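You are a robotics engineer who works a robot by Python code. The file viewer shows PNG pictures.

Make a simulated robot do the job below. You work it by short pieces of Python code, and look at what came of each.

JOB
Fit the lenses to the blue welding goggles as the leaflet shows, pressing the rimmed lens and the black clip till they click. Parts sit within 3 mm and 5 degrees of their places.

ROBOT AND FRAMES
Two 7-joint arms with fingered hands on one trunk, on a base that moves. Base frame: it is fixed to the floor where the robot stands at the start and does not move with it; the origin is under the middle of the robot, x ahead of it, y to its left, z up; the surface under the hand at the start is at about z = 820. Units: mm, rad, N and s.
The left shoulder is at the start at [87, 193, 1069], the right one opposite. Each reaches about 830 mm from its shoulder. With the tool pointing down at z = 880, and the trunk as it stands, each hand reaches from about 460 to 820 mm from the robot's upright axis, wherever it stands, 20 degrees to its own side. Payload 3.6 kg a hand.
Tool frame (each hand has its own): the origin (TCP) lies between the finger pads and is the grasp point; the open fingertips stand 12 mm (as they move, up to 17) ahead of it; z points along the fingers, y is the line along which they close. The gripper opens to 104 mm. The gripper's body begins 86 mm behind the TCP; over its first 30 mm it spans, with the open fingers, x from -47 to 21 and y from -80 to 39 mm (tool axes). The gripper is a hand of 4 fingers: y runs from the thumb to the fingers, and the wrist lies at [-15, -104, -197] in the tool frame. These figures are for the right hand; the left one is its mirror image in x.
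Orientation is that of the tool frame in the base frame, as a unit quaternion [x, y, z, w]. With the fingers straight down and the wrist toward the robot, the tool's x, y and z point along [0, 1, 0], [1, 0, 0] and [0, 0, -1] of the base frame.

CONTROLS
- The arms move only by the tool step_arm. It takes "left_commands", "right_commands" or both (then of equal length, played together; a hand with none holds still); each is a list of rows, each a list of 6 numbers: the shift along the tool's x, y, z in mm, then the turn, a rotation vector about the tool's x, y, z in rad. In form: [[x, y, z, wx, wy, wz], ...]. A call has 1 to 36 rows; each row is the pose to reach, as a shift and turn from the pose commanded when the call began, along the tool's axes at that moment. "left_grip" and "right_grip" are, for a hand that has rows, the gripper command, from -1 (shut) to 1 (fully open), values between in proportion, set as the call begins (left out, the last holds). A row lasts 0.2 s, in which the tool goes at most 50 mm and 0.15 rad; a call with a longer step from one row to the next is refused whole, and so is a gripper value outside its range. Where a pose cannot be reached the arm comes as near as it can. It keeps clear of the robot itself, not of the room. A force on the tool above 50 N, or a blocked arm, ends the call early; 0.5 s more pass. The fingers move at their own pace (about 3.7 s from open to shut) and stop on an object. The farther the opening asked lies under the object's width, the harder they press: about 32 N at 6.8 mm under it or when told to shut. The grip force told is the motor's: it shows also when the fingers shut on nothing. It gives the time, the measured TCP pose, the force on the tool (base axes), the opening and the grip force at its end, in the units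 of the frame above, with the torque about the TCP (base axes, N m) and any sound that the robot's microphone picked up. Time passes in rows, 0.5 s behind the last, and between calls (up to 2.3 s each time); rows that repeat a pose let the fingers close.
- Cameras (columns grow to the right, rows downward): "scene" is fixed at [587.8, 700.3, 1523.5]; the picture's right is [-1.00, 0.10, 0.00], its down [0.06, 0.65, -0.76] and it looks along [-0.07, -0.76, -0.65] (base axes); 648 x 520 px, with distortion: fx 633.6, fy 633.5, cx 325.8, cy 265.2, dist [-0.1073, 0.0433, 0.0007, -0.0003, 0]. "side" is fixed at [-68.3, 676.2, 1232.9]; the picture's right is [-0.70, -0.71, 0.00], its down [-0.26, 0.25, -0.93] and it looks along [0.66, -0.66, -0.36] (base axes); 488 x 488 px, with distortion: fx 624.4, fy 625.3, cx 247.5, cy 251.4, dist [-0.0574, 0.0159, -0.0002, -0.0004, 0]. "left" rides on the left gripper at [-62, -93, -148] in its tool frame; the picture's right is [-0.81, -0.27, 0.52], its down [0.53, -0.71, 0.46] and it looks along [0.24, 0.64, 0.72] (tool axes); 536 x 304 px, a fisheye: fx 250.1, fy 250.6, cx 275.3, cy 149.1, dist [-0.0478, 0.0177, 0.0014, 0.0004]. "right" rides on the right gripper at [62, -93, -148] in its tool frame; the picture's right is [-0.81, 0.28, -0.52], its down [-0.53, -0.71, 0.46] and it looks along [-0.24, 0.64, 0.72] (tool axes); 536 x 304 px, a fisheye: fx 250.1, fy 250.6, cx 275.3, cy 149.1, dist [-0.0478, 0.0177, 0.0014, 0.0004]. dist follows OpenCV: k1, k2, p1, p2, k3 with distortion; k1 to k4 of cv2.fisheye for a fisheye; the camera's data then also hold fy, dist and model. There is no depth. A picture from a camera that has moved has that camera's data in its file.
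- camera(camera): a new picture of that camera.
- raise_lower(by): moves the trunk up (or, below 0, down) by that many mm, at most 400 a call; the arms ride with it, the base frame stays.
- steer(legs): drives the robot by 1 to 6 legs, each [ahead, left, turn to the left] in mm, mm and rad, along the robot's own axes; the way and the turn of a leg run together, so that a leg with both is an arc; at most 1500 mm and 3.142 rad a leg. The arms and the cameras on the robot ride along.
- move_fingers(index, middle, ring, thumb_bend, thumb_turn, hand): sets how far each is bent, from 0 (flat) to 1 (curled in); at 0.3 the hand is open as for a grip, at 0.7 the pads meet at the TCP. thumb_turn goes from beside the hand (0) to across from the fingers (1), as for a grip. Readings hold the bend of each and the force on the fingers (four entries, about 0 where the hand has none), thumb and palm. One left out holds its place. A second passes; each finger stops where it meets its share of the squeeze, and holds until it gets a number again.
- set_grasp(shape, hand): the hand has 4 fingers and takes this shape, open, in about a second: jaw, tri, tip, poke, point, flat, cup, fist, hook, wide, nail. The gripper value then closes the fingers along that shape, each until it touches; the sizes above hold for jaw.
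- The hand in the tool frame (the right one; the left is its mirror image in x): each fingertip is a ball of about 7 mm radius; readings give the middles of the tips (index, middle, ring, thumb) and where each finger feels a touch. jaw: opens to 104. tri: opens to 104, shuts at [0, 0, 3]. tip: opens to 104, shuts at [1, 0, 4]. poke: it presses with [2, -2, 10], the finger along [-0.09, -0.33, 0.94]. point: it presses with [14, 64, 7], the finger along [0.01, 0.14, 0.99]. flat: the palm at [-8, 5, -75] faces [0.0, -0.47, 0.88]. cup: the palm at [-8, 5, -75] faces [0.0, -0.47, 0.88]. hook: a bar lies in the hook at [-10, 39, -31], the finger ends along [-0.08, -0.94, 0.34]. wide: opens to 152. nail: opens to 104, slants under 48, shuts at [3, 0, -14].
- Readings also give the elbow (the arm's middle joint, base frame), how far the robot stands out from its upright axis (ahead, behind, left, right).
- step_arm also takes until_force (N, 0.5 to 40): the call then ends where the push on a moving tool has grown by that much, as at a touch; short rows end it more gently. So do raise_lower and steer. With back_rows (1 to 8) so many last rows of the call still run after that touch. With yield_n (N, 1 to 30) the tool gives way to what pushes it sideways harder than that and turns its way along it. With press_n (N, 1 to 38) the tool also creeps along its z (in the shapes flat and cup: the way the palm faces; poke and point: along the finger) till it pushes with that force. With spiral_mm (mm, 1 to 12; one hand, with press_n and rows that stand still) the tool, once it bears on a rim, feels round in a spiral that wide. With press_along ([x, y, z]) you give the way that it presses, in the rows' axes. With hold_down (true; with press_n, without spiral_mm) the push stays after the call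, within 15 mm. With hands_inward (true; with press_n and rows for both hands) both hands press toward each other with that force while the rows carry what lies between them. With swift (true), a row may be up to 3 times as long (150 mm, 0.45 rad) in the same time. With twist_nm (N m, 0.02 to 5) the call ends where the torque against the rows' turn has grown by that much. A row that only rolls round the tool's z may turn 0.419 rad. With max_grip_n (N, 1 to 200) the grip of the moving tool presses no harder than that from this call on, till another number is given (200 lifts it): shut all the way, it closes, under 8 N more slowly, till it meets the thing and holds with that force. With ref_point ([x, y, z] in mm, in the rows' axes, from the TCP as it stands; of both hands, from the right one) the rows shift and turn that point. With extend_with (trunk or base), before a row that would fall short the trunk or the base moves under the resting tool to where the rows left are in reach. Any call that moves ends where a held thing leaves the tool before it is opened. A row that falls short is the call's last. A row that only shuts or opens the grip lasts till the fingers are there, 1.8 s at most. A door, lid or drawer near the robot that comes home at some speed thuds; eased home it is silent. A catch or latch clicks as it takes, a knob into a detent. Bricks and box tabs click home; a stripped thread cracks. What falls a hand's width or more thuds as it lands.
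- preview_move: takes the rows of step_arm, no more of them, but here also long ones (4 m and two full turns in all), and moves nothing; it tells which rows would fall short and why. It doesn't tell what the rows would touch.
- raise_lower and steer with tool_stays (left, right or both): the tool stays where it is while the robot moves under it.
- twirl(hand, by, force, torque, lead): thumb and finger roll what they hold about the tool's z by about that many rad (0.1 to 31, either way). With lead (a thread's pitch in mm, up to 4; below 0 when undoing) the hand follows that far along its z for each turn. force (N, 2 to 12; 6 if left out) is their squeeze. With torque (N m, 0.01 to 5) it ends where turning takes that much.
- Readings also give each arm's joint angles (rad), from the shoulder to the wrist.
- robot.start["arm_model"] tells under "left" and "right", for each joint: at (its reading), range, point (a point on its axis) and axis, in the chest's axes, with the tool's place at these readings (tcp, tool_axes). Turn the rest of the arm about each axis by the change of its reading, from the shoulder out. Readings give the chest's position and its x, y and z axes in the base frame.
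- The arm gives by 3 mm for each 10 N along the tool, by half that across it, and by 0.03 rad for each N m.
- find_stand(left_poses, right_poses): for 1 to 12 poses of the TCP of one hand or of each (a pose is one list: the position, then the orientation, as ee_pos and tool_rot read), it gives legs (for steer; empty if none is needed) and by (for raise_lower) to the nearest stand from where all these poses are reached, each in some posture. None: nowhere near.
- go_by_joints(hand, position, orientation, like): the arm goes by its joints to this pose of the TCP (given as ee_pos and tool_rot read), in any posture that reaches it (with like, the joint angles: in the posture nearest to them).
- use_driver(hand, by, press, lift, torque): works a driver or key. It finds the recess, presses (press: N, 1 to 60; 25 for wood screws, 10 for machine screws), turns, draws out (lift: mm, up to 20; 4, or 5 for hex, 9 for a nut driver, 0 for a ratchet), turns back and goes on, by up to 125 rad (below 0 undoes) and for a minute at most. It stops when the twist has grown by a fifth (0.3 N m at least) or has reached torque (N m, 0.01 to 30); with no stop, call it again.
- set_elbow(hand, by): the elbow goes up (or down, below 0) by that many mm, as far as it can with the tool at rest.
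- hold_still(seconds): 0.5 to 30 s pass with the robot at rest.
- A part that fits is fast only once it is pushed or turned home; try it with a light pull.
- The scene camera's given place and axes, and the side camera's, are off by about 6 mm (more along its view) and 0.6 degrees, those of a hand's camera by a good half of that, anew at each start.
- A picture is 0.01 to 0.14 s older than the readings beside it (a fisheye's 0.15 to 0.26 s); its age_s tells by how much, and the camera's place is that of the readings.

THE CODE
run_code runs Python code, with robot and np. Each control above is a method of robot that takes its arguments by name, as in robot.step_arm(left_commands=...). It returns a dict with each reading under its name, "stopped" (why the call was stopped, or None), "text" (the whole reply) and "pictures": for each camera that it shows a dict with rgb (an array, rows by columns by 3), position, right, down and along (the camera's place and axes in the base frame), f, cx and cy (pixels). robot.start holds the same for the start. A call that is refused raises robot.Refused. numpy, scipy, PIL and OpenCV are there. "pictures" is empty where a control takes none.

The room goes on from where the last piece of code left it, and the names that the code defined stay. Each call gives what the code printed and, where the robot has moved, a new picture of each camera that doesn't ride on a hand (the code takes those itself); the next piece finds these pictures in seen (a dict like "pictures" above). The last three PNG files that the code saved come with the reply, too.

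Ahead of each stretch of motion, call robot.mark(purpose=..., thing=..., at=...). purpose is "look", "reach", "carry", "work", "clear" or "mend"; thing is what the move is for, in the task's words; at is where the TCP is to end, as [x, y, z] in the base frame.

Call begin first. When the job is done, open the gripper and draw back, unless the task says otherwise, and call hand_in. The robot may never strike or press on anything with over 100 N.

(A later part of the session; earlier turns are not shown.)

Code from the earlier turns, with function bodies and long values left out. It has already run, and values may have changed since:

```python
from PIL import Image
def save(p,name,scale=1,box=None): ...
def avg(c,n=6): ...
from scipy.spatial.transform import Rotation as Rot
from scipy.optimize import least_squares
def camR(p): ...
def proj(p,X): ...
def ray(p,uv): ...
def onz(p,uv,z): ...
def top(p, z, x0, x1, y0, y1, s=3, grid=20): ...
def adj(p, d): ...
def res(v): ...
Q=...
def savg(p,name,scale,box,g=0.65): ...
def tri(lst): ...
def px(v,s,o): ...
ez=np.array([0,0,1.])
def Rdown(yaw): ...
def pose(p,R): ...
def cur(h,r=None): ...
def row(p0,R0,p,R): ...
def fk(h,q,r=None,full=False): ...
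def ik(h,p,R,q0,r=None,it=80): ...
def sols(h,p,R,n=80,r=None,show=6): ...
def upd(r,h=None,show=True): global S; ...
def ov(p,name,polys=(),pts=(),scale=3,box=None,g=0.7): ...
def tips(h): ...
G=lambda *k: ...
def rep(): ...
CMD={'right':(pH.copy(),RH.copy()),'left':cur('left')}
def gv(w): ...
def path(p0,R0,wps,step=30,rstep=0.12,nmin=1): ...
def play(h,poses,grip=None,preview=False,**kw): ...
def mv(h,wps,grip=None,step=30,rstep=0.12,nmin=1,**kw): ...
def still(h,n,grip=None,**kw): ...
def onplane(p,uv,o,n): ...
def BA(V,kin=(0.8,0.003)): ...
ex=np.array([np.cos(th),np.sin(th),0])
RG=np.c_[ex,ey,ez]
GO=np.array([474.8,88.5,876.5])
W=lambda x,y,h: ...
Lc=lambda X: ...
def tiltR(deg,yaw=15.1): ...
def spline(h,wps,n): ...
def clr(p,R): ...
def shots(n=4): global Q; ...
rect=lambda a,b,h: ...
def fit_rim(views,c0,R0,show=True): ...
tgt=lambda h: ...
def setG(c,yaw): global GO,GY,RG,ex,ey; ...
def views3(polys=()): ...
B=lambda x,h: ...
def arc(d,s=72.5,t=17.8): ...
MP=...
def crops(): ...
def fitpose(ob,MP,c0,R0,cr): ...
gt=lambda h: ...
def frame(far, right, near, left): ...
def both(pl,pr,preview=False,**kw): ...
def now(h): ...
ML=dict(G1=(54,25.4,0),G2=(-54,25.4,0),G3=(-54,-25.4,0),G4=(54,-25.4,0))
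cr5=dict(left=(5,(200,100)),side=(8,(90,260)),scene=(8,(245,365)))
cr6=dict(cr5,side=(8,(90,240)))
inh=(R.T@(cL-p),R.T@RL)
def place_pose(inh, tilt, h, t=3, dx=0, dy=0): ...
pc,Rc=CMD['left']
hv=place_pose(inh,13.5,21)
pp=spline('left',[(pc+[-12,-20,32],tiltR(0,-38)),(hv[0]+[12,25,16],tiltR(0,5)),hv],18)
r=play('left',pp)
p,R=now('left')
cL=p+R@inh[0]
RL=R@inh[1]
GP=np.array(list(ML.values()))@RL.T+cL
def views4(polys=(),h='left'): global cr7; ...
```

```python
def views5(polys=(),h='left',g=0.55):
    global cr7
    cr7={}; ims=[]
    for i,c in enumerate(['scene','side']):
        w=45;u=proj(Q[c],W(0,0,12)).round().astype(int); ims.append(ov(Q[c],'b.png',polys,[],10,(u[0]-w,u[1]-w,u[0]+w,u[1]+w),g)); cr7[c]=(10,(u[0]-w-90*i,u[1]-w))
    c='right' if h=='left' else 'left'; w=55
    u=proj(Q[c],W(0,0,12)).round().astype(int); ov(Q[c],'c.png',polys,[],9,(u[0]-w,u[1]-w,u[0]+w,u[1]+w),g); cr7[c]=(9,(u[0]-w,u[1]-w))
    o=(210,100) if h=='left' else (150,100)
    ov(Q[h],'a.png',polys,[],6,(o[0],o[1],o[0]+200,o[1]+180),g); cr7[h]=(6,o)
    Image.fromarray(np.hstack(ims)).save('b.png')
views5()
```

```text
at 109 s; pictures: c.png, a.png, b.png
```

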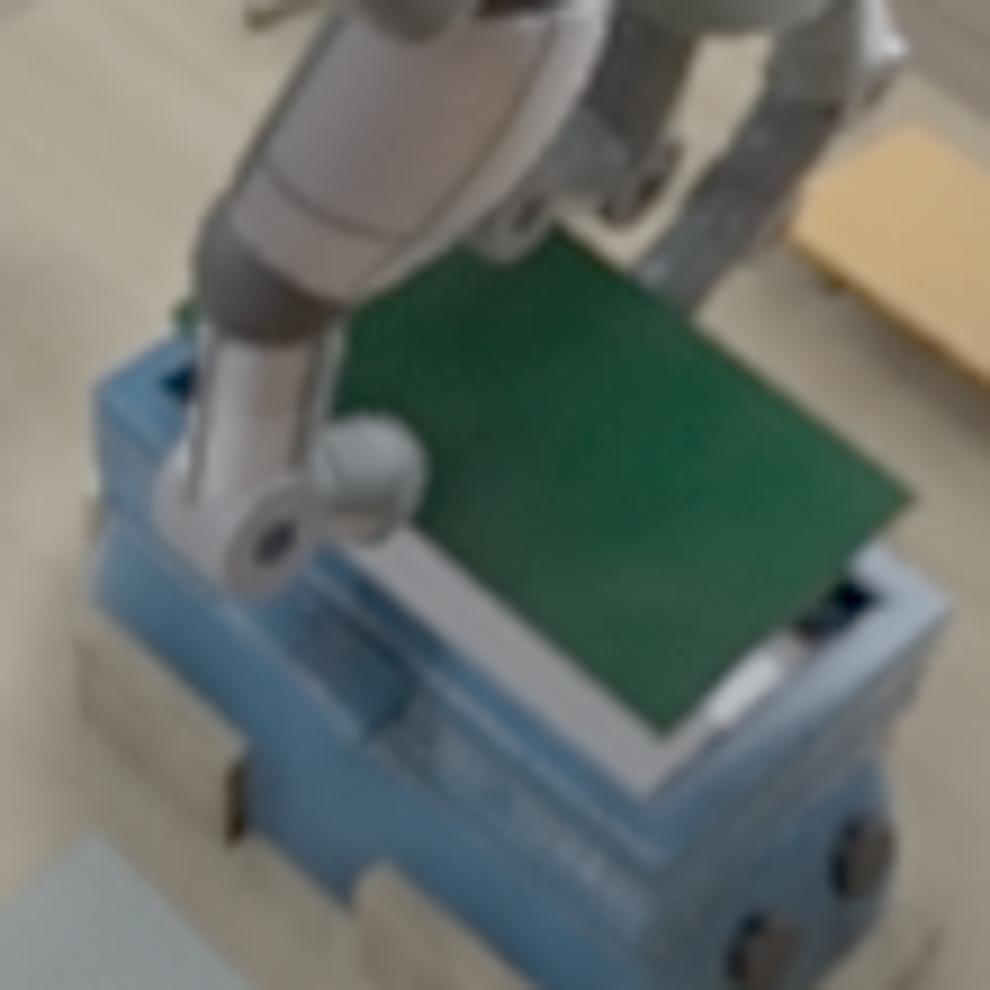

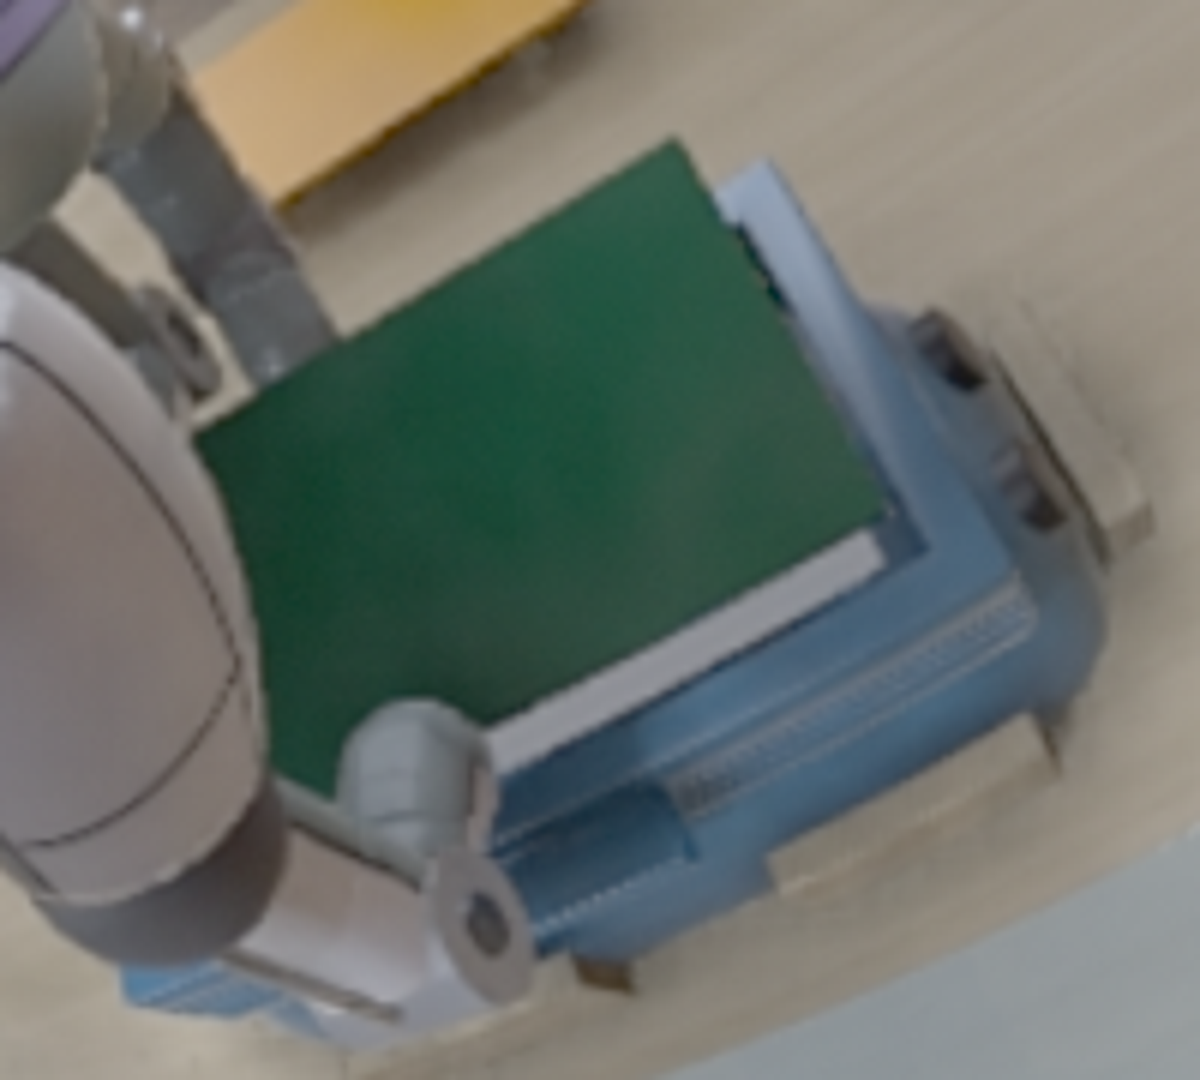

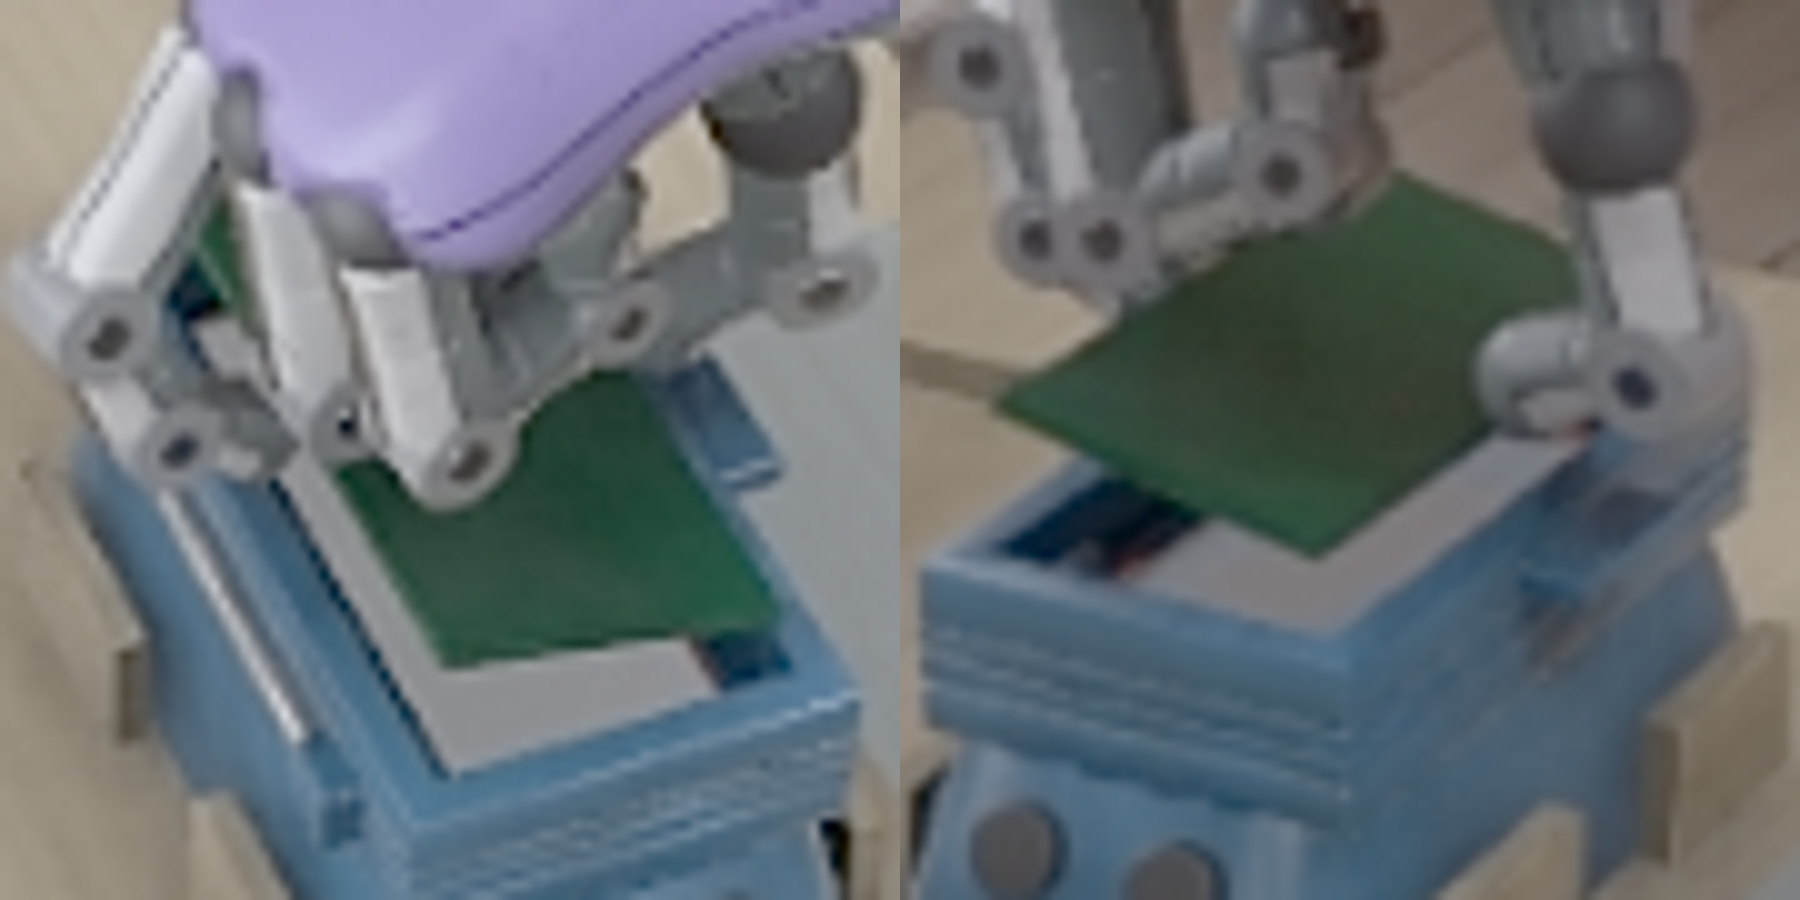

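```python
for k in ['G1','G2','G3','G4']: ML[k+'b']=ML[k][:2]+(3,)
def relfit(ob,M,c0,R0,cr):
    cs=list(ob)
    def f(x):
        r=[];Rg=RG@Rot.from_rotvec([0,0,x[6]]).as_matrix();Rl=R0@Rot.from_rotvec(x[3:6]).as_matrix()
        for i,c in enumerate(cs):
            q=dict(Q[c]);q['position']=q['position']+x[7+3*i:10+3*i]
            for k,u in ob[c].items():
                X=GO+Rg@np.array(MP[k],float) if k in MP else c0+x[:3]+Rl@np.array(M[k],float)
                r+=list((proj(q,X)-px(u,*cr[c]))/0.4)
        return np.r_[r,x[7:]/1.5,x[6]/0.01]
    s=least_squares(f,np.zeros(7+3*len(cs)),x_scale='jac');x=s.x
    print('rms px',np.sqrt(np.mean(s.fun**2))*0.4,'seat yaw',np.degrees(x[6]),dict(zip(cs,x[7:].reshape(-1,3).round(1))))
    return c0+x[:3],R0@Rot.from_rotvec(x[3:6]).as_matrix(),np.degrees(x[6])
cL,RL,dy_=relfit(dict(right=dict(iFR=(880,600),oFR=(952,600),iNR=(649,801),iNL=(155,386),oNL=(93,387),G2=(923,494),G3b=(664,739),G4=(171,314)),
 left=dict(iFR=(742,219),iNR=(929,548),oFR=(767,156),G2=(673,132),G3=(890,510)),
 scene=dict(iFL=(447,778),iNL=(797,668),oNL=(858,690),G1b=(444,670),G4b=(782,628)),
 side=dict(iFL=(988,556),iNL=(1331,636),oFL=(917,565),G1=(990,397),G4b=(1318,561),G2=(1395,166),vF=(1019,852))),ML,cL,RL,cr7)
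GP=np.array([ML[k+'b'] for k in ['G1','G2','G3','G4']])@RL.T+cL;print(Lc(GP));print(cur('left')[0],now('left')[0],CMD['left'][0])
```

```text
rms px 0.40585718703328055 seat yaw -0.03862253574446832 {'right': array([-1.2, -0.2, -1.5]), 'left': array([ 1. ,  2.6, -2. ]), 'scene': array([ 0.6,  0.3, -0.2]), 'side': array([ 0.3, -0.4, -0.1])}
[[ 26.594  54.006  31.982]
 [ 25.08  -53.981  31.364]
 [-24.768 -53.226  21.602]
 [-23.253  54.762  22.22 ]]
[475.8  88.  894.5] [476.245  88.459 893.174] [475.208  89.212 894.977]
at 109 s; pictures: none, as the robot has not moved
```

```python
mid=(GP[2]+GP[3])/2; pc,Rc=CMD['left']; p_a,R_a=now('left'); p_a=(p_a+cur('left')[0])/2
dR=Rot.from_rotvec(ez*np.radians(0.7)-ex*np.radians(0.3)).as_matrix()
tgt=lambda h:(W(-25.5,0.3,h)+dR@(pc-mid),dR@Rc)
r=play('left',path(pc,Rc,[tgt(17)],2)+path(*tgt(17),[tgt(9.5)],1.2),until_force=1.5)
shots(4);p,R=now('left');print((p-p_a)@RG,(cur('left')[0]-p_a)@RG)
cL=p+R@R_a.T@(cL-p_a);RL=R@R_a.T@RL;views5()
```

```text
clock: 111.5
left_ee_pos: [472.7, 87.7, 883.7]
left_tool_rot: [0.601, 0.799, -0.003, 0.008]
left_ft_force: [-0.4, -0.4, -0.3]
left_wrist_torque: [0.02, -0.01, 0.02]
left_gripper_width: 33.5
left_grasp_force: 7.1
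left_shape: nail
left_bend: [0.71, 1.0, 1.0, 0.49, 1.0]
left_finger forces: [0.3, 0.3, 0.1, 0.0, 0.0, 0.1]
left_fingertips: [[-1.5, 22.2, -15.0], [8.3, -2.2, -57.3], [24.6, -3.6, -66.1], [-1.9, -22.2, -15.7]]
left_touch: [[-2.2, 17.9, -21.0], -, -, -]
left_joint angles: [-0.552, 2.524, 1.176, 2.285, 1.115, -1.464, 1.997]
left joints allow a turn about the tool's z of: [2.793, -0.175]
chest position: [70.1, 0.5, 1079.4]
stopped in row 10 (left hand): the force on the tool changed by as much as was asked; the commanded pose now lies on the row's line, as far along as the tool got
stopped: stopped in row 10 (left hand): the force on the tool changed by as much as was asked; the commanded pose now lies on the row's line, as far along as the tool got
[-2.378  2.962 -9.769] [ -3.346   0.354 -10.137]
at 112 s; pictures: scene, side, c.png, a.png, b.png
```

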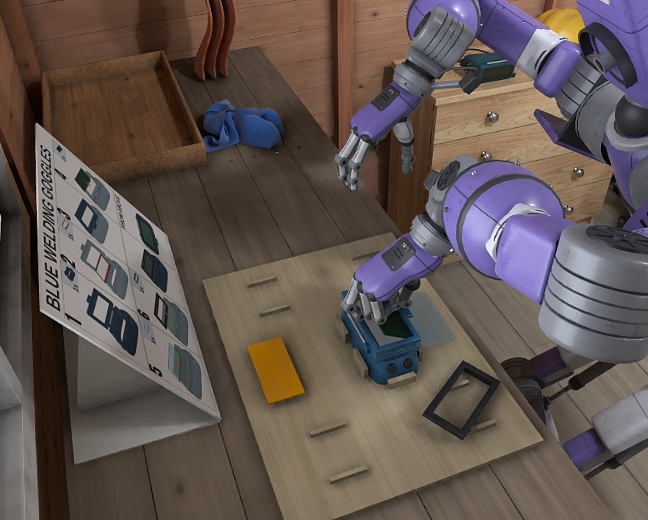

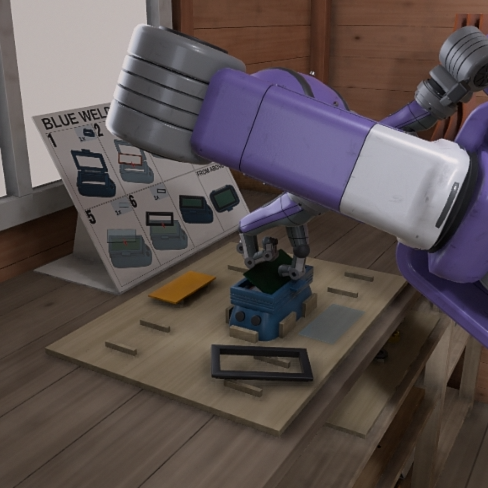

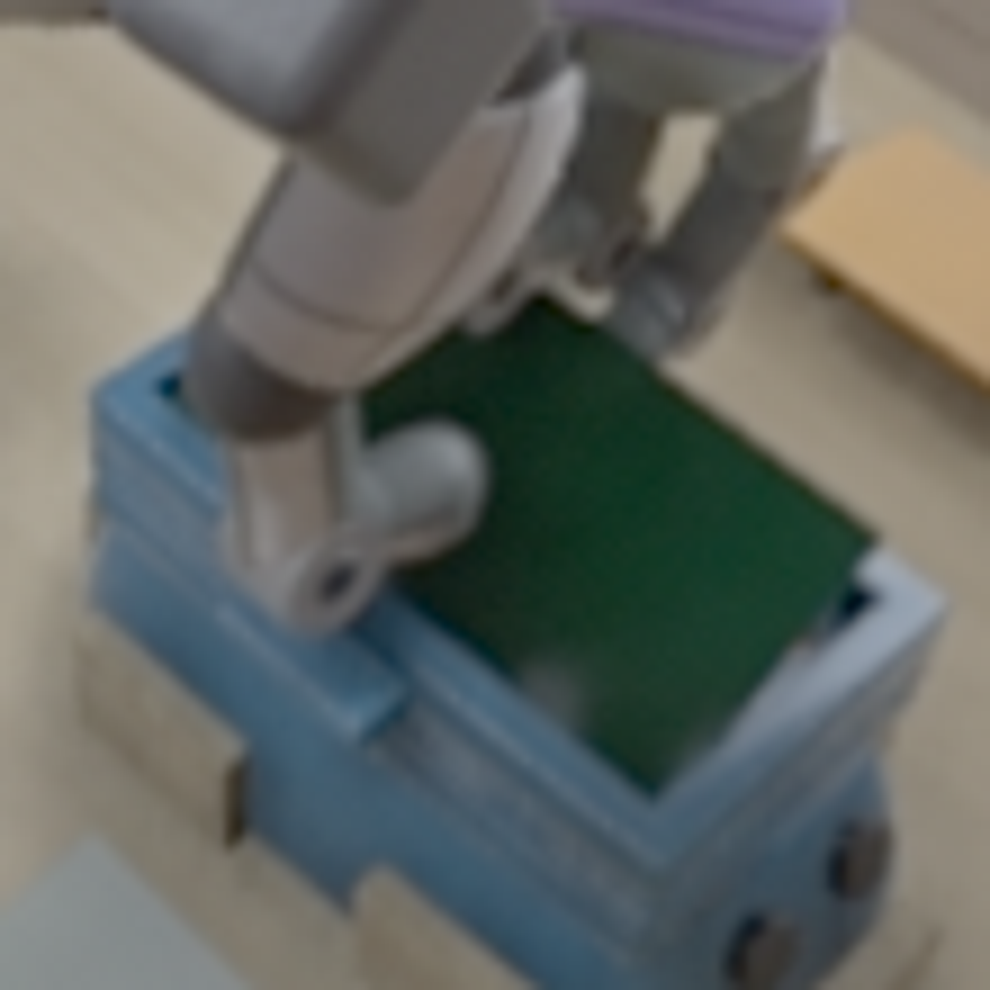

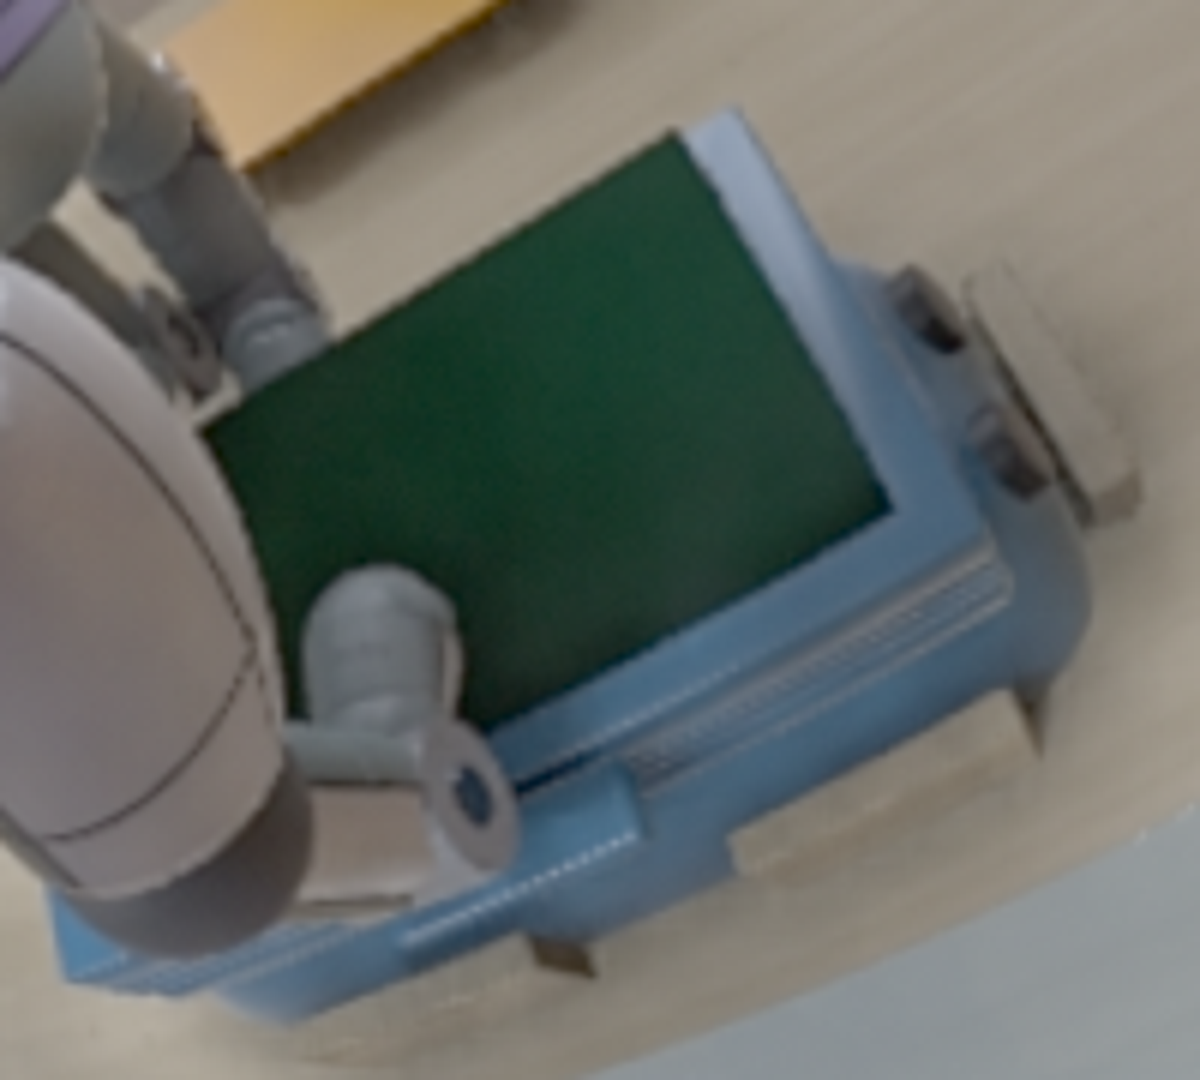

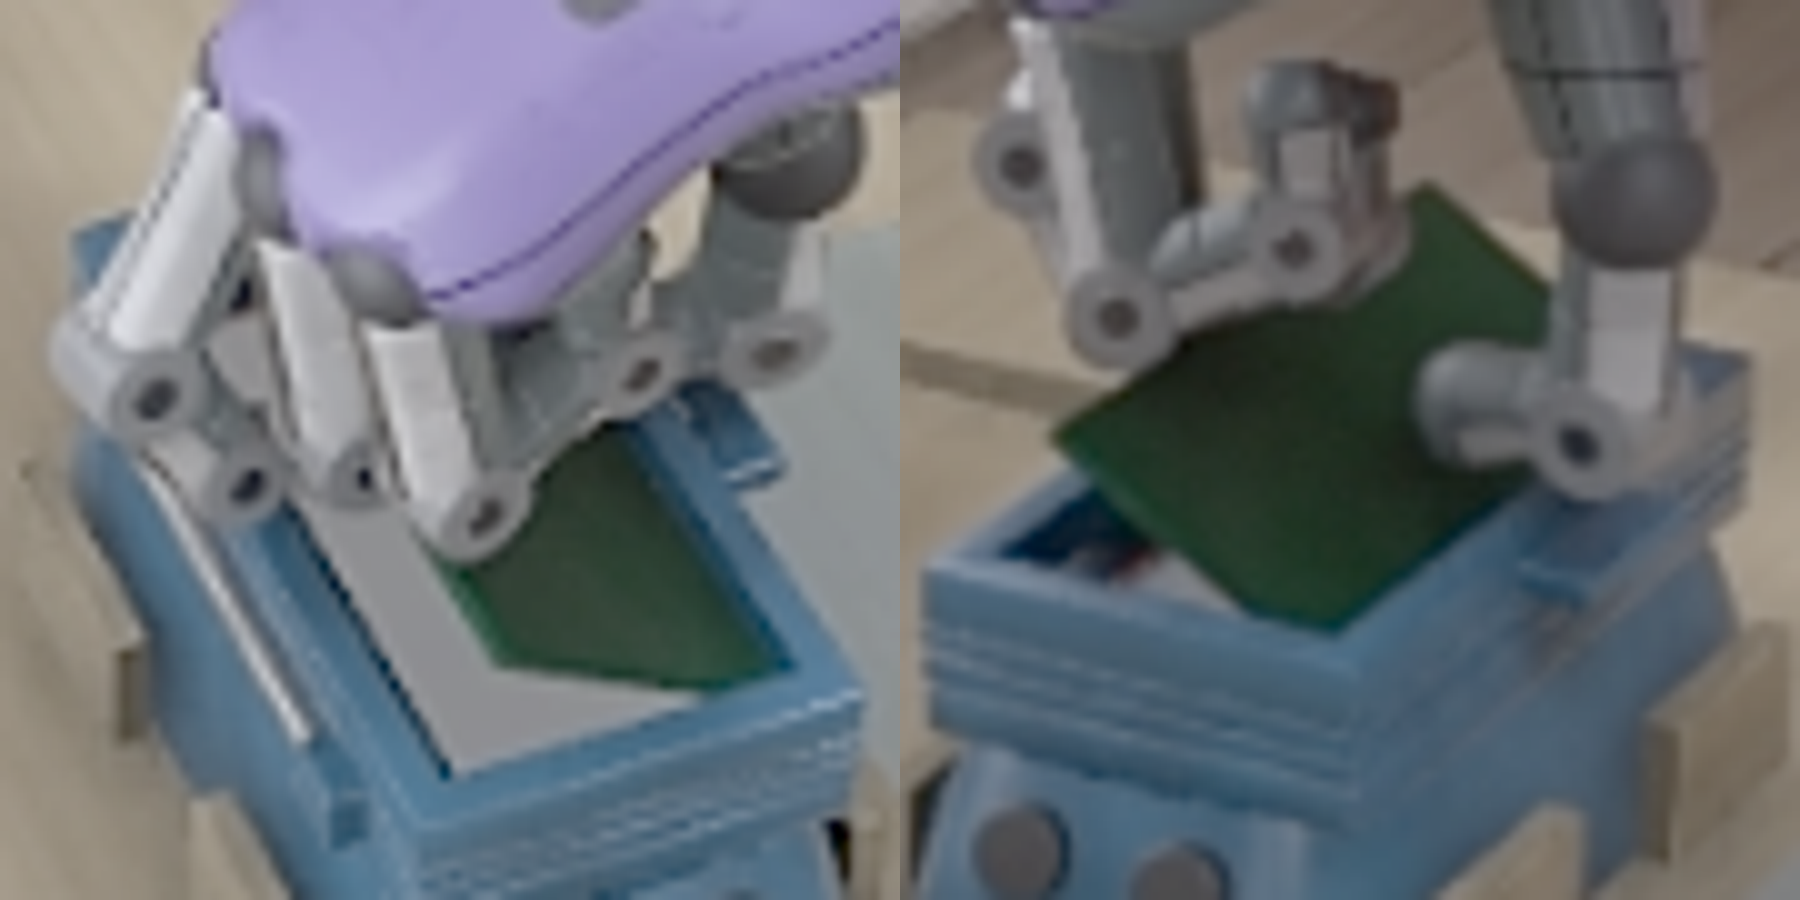

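```python
pc,Rc=CMD['left']
r=play('left',[(pc+ex*a+ez*b,Rc) for a,b in [(0,0.5),(0,1),(1.5,1.5),(3,1.5),(4.5,1.5),(6,1.5)]],gv(48))
shots(3);views5()
```

```text
clock: 114.8
left_ee_pos: [479.1, 90.2, 885.8]
left_tool_rot: [0.601, 0.799, -0.003, 0.008]
left_ft_force: [-0.5, 0.2, 0.2]
left_wrist_torque: [0.01, -0.01, -0.02]
left_gripper_width: 47.6
left_grasp_force: 0.1
left_shape: nail
left_bend: [0.59, 0.93, 0.95, 0.39, 1.0]
left_finger forces: [0.0, 0.0, 0.0, 0.0, 0.0, 0.0]
left_fingertips: [[-1.4, 31.2, -14.0], [7.1, -2.7, -47.4], [25.0, -7.1, -56.3], [-0.9, -31.8, -14.0]]
left_joint angles: [-0.55, 2.519, 1.175, 2.271, 1.117, -1.456, 1.977]
left joints allow a turn about the tool's z of: [2.793, -0.175]
chest position: [70.1, 0.5, 1079.4]
stopped: None
at 115 s; pictures: scene, side, c.png, a.png, b.png
```

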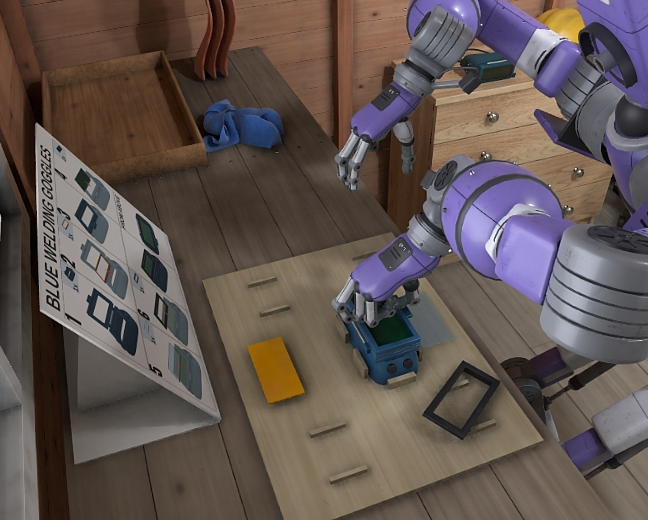

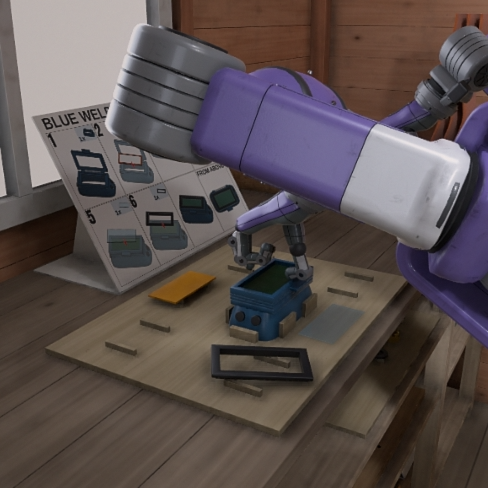

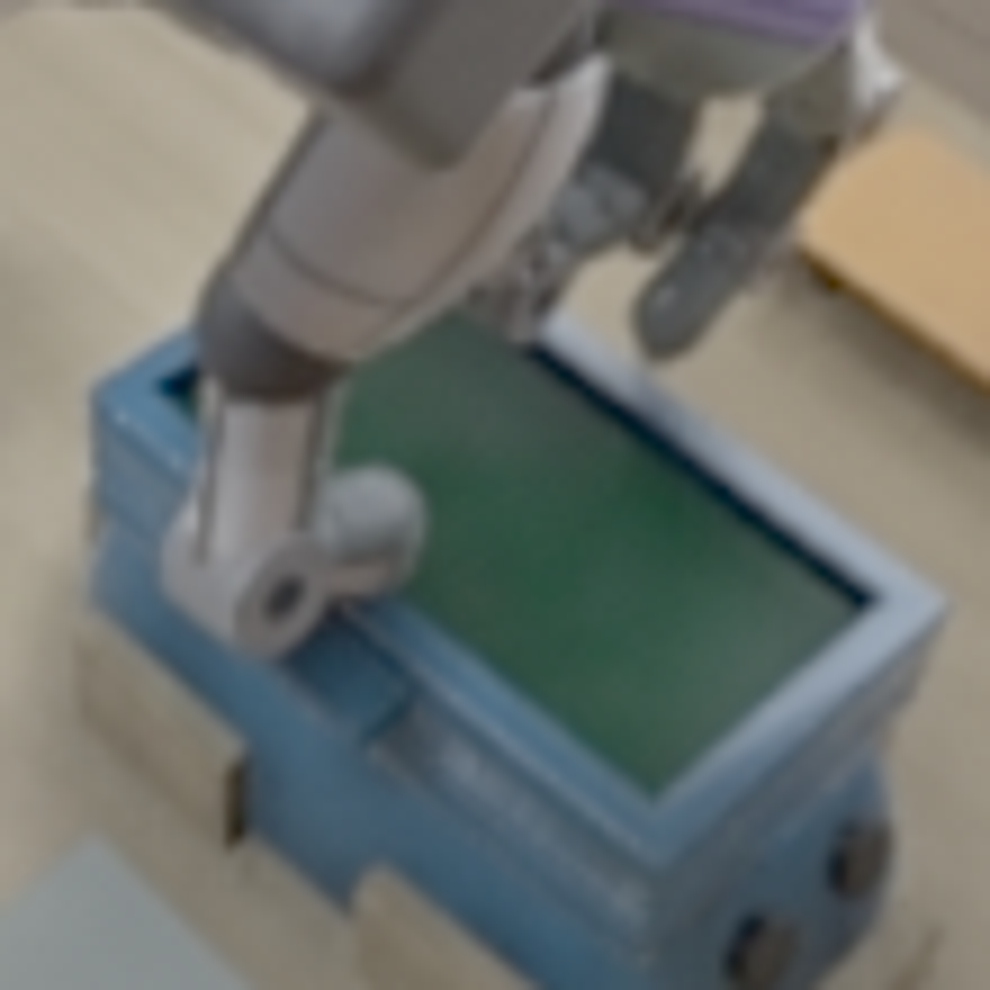

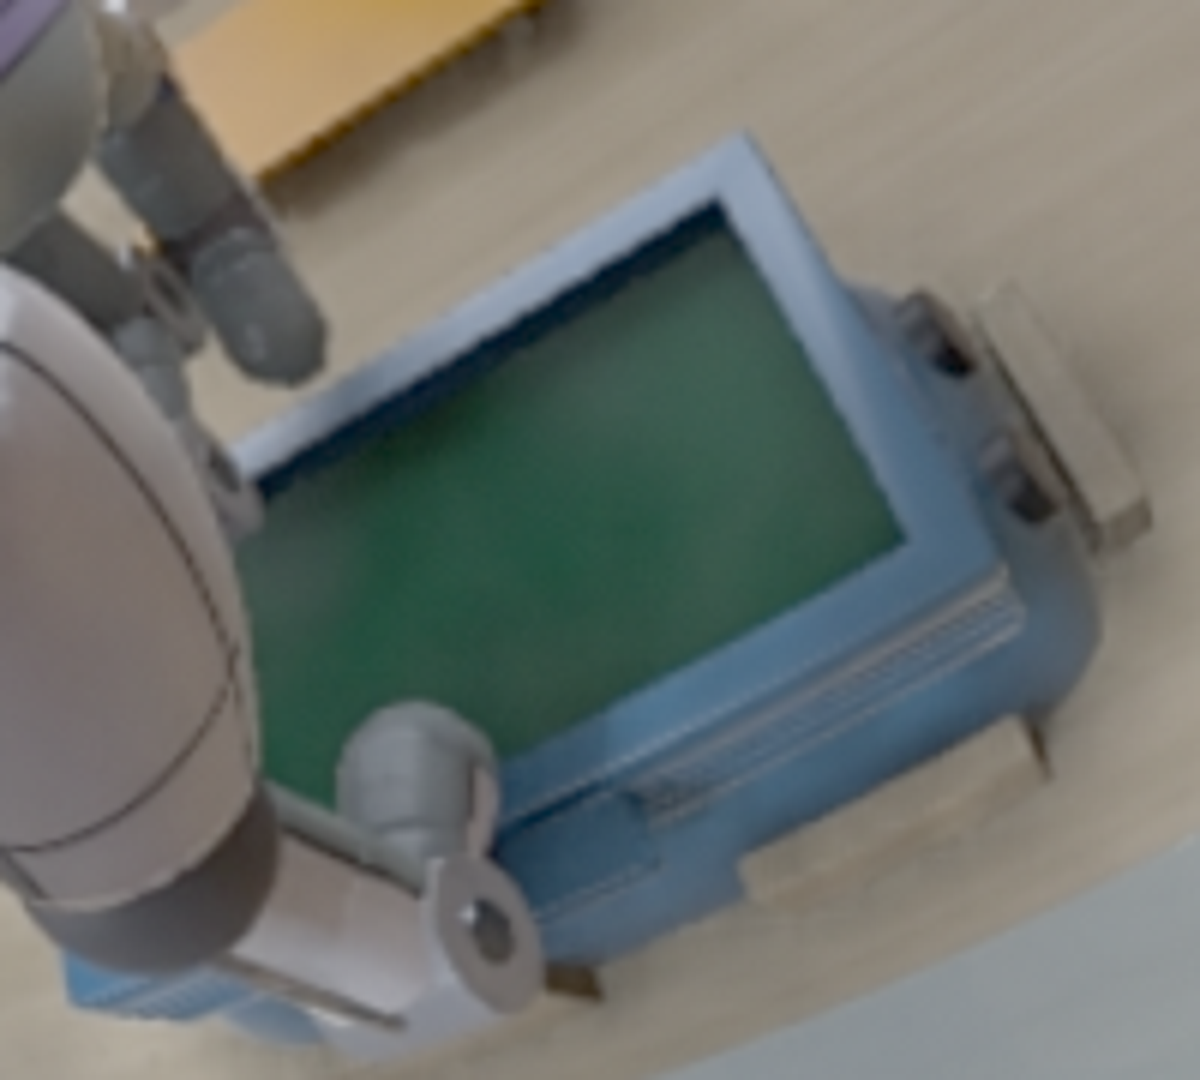

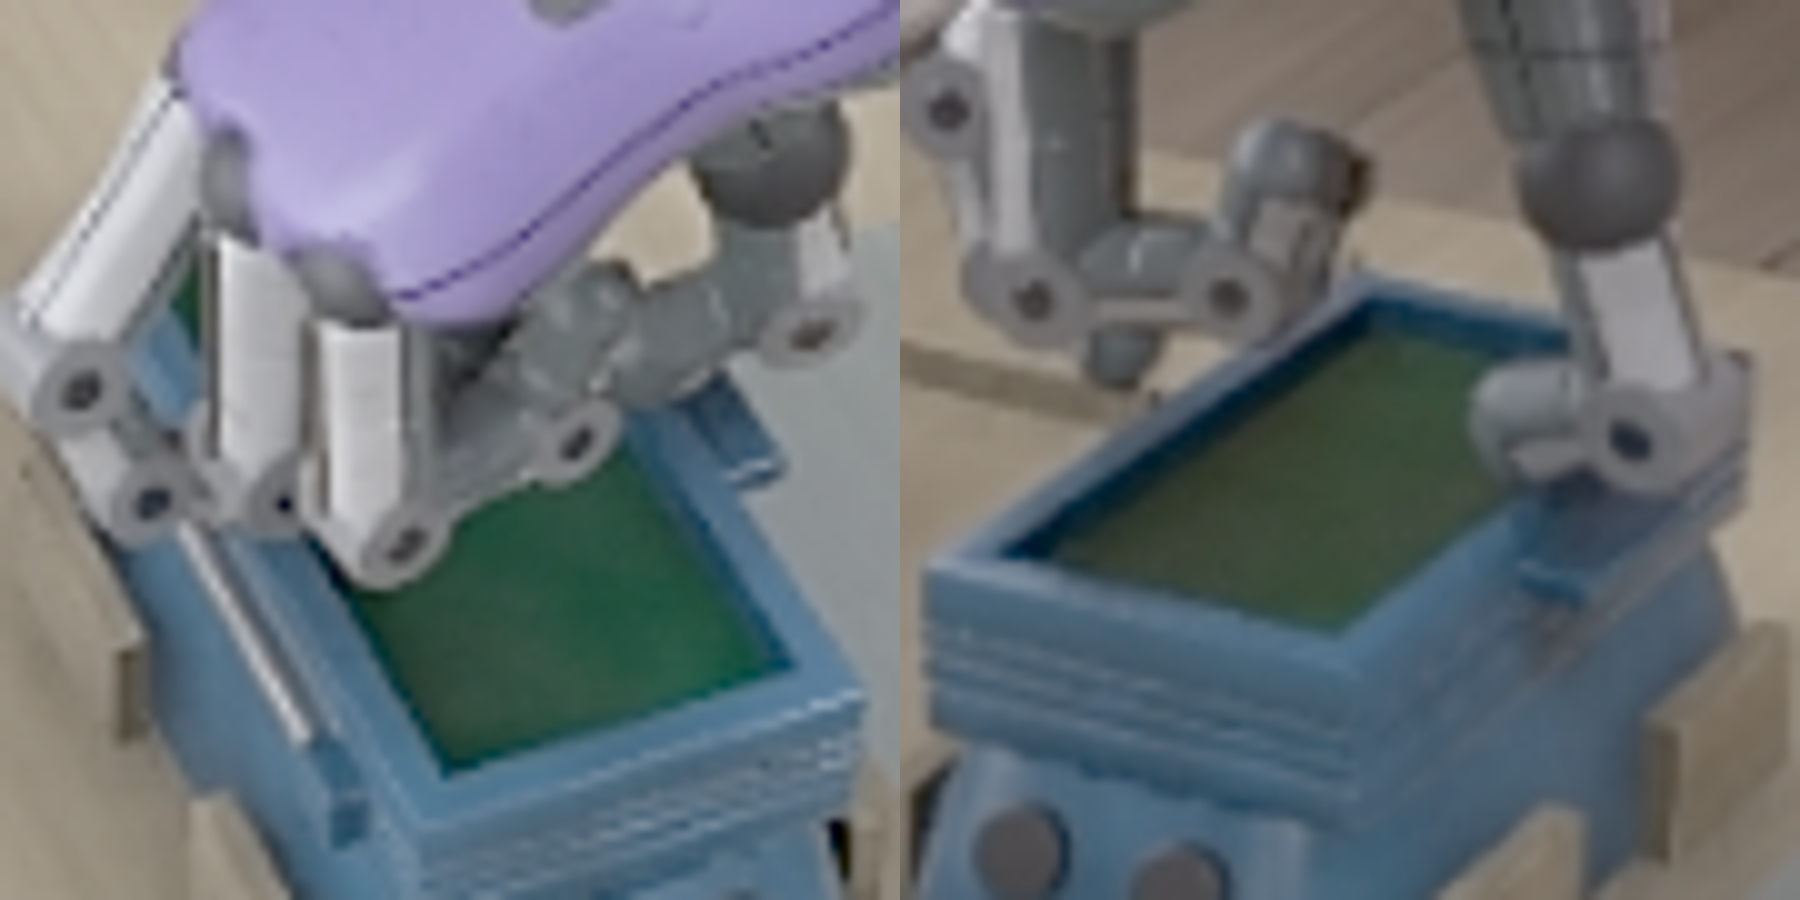

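```python
robot.mark(purpose='clear',thing='green lens',at=(CMD['left'][0]+[0,0,80]).round(1).tolist())
r=upd(robot.raise_lower(by=80));print(r['chest axes'])
for h in CMD: CMD[h]=(cur(h)[0],CMD[h][1])
cK,RK=frame(*G('K1','K2','K3','K4'));print(cK,RK)
print('clip');sols('left',cK,RK,40);print('seat');sols('left',W(0,0,15),Rdown(15),40)
print('clear');sols('right',W(-128,-19,-38),tiltR(4,13),40);print('seat');sols('right',W(0,0,15),Rdown(15),40)
print(Lc(G('L1','L2','L3','L4','NL','NR')))
shots(4)
Image.fromarray(np.hstack([top(Q[c],829.5,310,450,-30,130,5,10) for c in ['left','right']])).save('a.png')
```

```text
clock: 116.4
left_ee_pos: [479.7, 89.9, 963.0]
left_tool_rot: [0.601, 0.799, -0.004, 0.007]
left_ft_force: [-0.4, -0.5, 0.3]
left_wrist_torque: [0.0, 0.03, 0.0]
left_gripper_width: 47.6
left_grasp_force: 0.0
left_shape: nail
left_bend: [0.59, 0.93, 0.95, 0.39, 1.0]
left_finger forces: [0.0, 0.0, 0.1, 0.1, 0.1, 0.1]
left_fingertips: [[-1.4, 31.2, -14.0], [7.1, -2.7, -47.4], [25.0, -7.1, -56.3], [-0.9, -31.8, -14.0]]
left_joint angles: [-0.541, 2.559, 1.082, 2.22, 1.154, -1.361, 1.972]
right_ee_pos: [444.8, -128.2, 1055.5]
right_tool_rot: [0.575, 0.818, 0.002, -0.002]
right_ft_force: [0.4, 0.0, 0.9]
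right_wrist_torque: [-0.01, 0.01, 0.0]
right_gripper_width: 81.5
right_grasp_force: 0.0
right_shape: tri
right_bend: [0.38, 0.38, 0.95, 0.39, 0.98]
right_finger forces: [0.0, 0.0, 0.1, 0.0, 0.1, 0.0]
right_fingertips: [[9.1, 48.7, 4.2], [-8.7, 49.0, 3.6], [-25.0, -7.5, -55.9], [1.0, -50.1, 2.8]]
right_joint angles: [1.916, 0.934, -0.935, 2.309, 1.285, -1.63, 0.915]
chest position: [57.2, -0.8, 1155.0]
[[0.8667, 0.0, -0.4988], [0.0, 1.0, 0.0], [0.4988, 0.0, 0.8667]]
[379.66  210.027 844.195] [[ 0.641  0.754  0.142]
 [ 0.762 -0.648  0.001]
 [ 0.092  0.107 -0.99 ]]
clip
    0.06 [-0.19  2.2  -0.08  2.46 -0.35 -0.47  1.91] elbow [ 216.  445. 1264.]
    0.06 [ 1.14  1.52 -1.12  2.46  0.7  -0.62  0.53] elbow [ 109.  502. 1119.]
    0.06 [-0.78  1.63  0.77  2.46  0.64 -0.58  0.62] elbow [ 118.  502. 1135.]
    0.06 [ 0.46  0.06  0.4   2.46 -2.42  1.84  2.44] elbow [ 81. 222. 833.]
    0.05 [ 0.44  1.46 -0.38  2.46 -2.38  0.68 -2.72] elbow [  98.  501. 1098.]
    0.05 [-0.19  2.22 -0.08  2.46  2.77  0.48 -1.2 ] elbow [ 219.  442. 1267.]
    0.0 [ 2.43 -0.4   2.44  2.46 -0.85 -1.58 -2.91] elbow [ 360.   87. 1222.]
    0.0 [ 2.43 -0.4   2.44  2.46  2.29  1.58  0.23] elbow [ 360.   87. 1222.]
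seat
    0.3 [ 2.02  0.66 -1.7   2.21 -2.34  1.64 -1.31] elbow [ 337.  361. 1122.]
    0.12 [ 1.57  0.62 -1.21  2.21  0.58 -1.88  1.53] elbow [ 313.  351. 1020.]
    0.1 [ 0.8  -0.3  -0.25  2.21 -0.56 -1.9   0.17] elbow [183.  91. 869.]
    0.0 [-0.78  2.57  1.07  2.21  0.92 -1.4   2.03] elbow [ 344.  340. 1205.]
    0.0 [ 0.79 -0.34 -0.24  2.21  2.56  1.88 -3.  ] elbow [179.  81. 871.]
clear
    0.14 [ 0.7   0.1  -0.94  2.37 -0.28 -1.84  0.61] elbow [ 147. -202.  840.]
    0.14 [ 1.53  0.37 -1.6   2.37  0.3  -1.83  1.55] elbow [ 329. -278.  983.]
    0.12 [ 1.71  0.35 -1.75  2.37 -2.75  1.77 -1.41] elbow [ 354. -273. 1028.]
    0.01 [ 0.68  0.09 -0.93  2.37  2.85  1.83 -2.56] elbow [ 140. -197.  839.]
seat
    0.46 [ 1.89  0.25 -1.55  1.93 -2.4   1.51 -1.73] elbow [ 378. -242. 1083.]
    0.28 [ 1.53  0.18 -1.2   1.93  0.48 -1.72  1.11] elbow [ 345. -223.  989.]
    0.15 [ 1.06 -0.16 -0.72  1.93 -0.07 -1.86  0.48] elbow [ 249. -124.  894.]
    0.0 [ 0.88 -0.4  -0.54  1.93  2.79  1.79 -2.99] elbow [195. -58. 890.]
[[ -57.445   34.954  -45.676]
 [ -62.172  -74.52   -46.338]
 [-112.96   -71.968  -46.067]
 [-108.925   36.792  -45.936]
 [-130.731  230.26   -47.917]
 [-129.494 -231.495  -48.2  ]]
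at 116 s; pictures: scene, side, a.png
```

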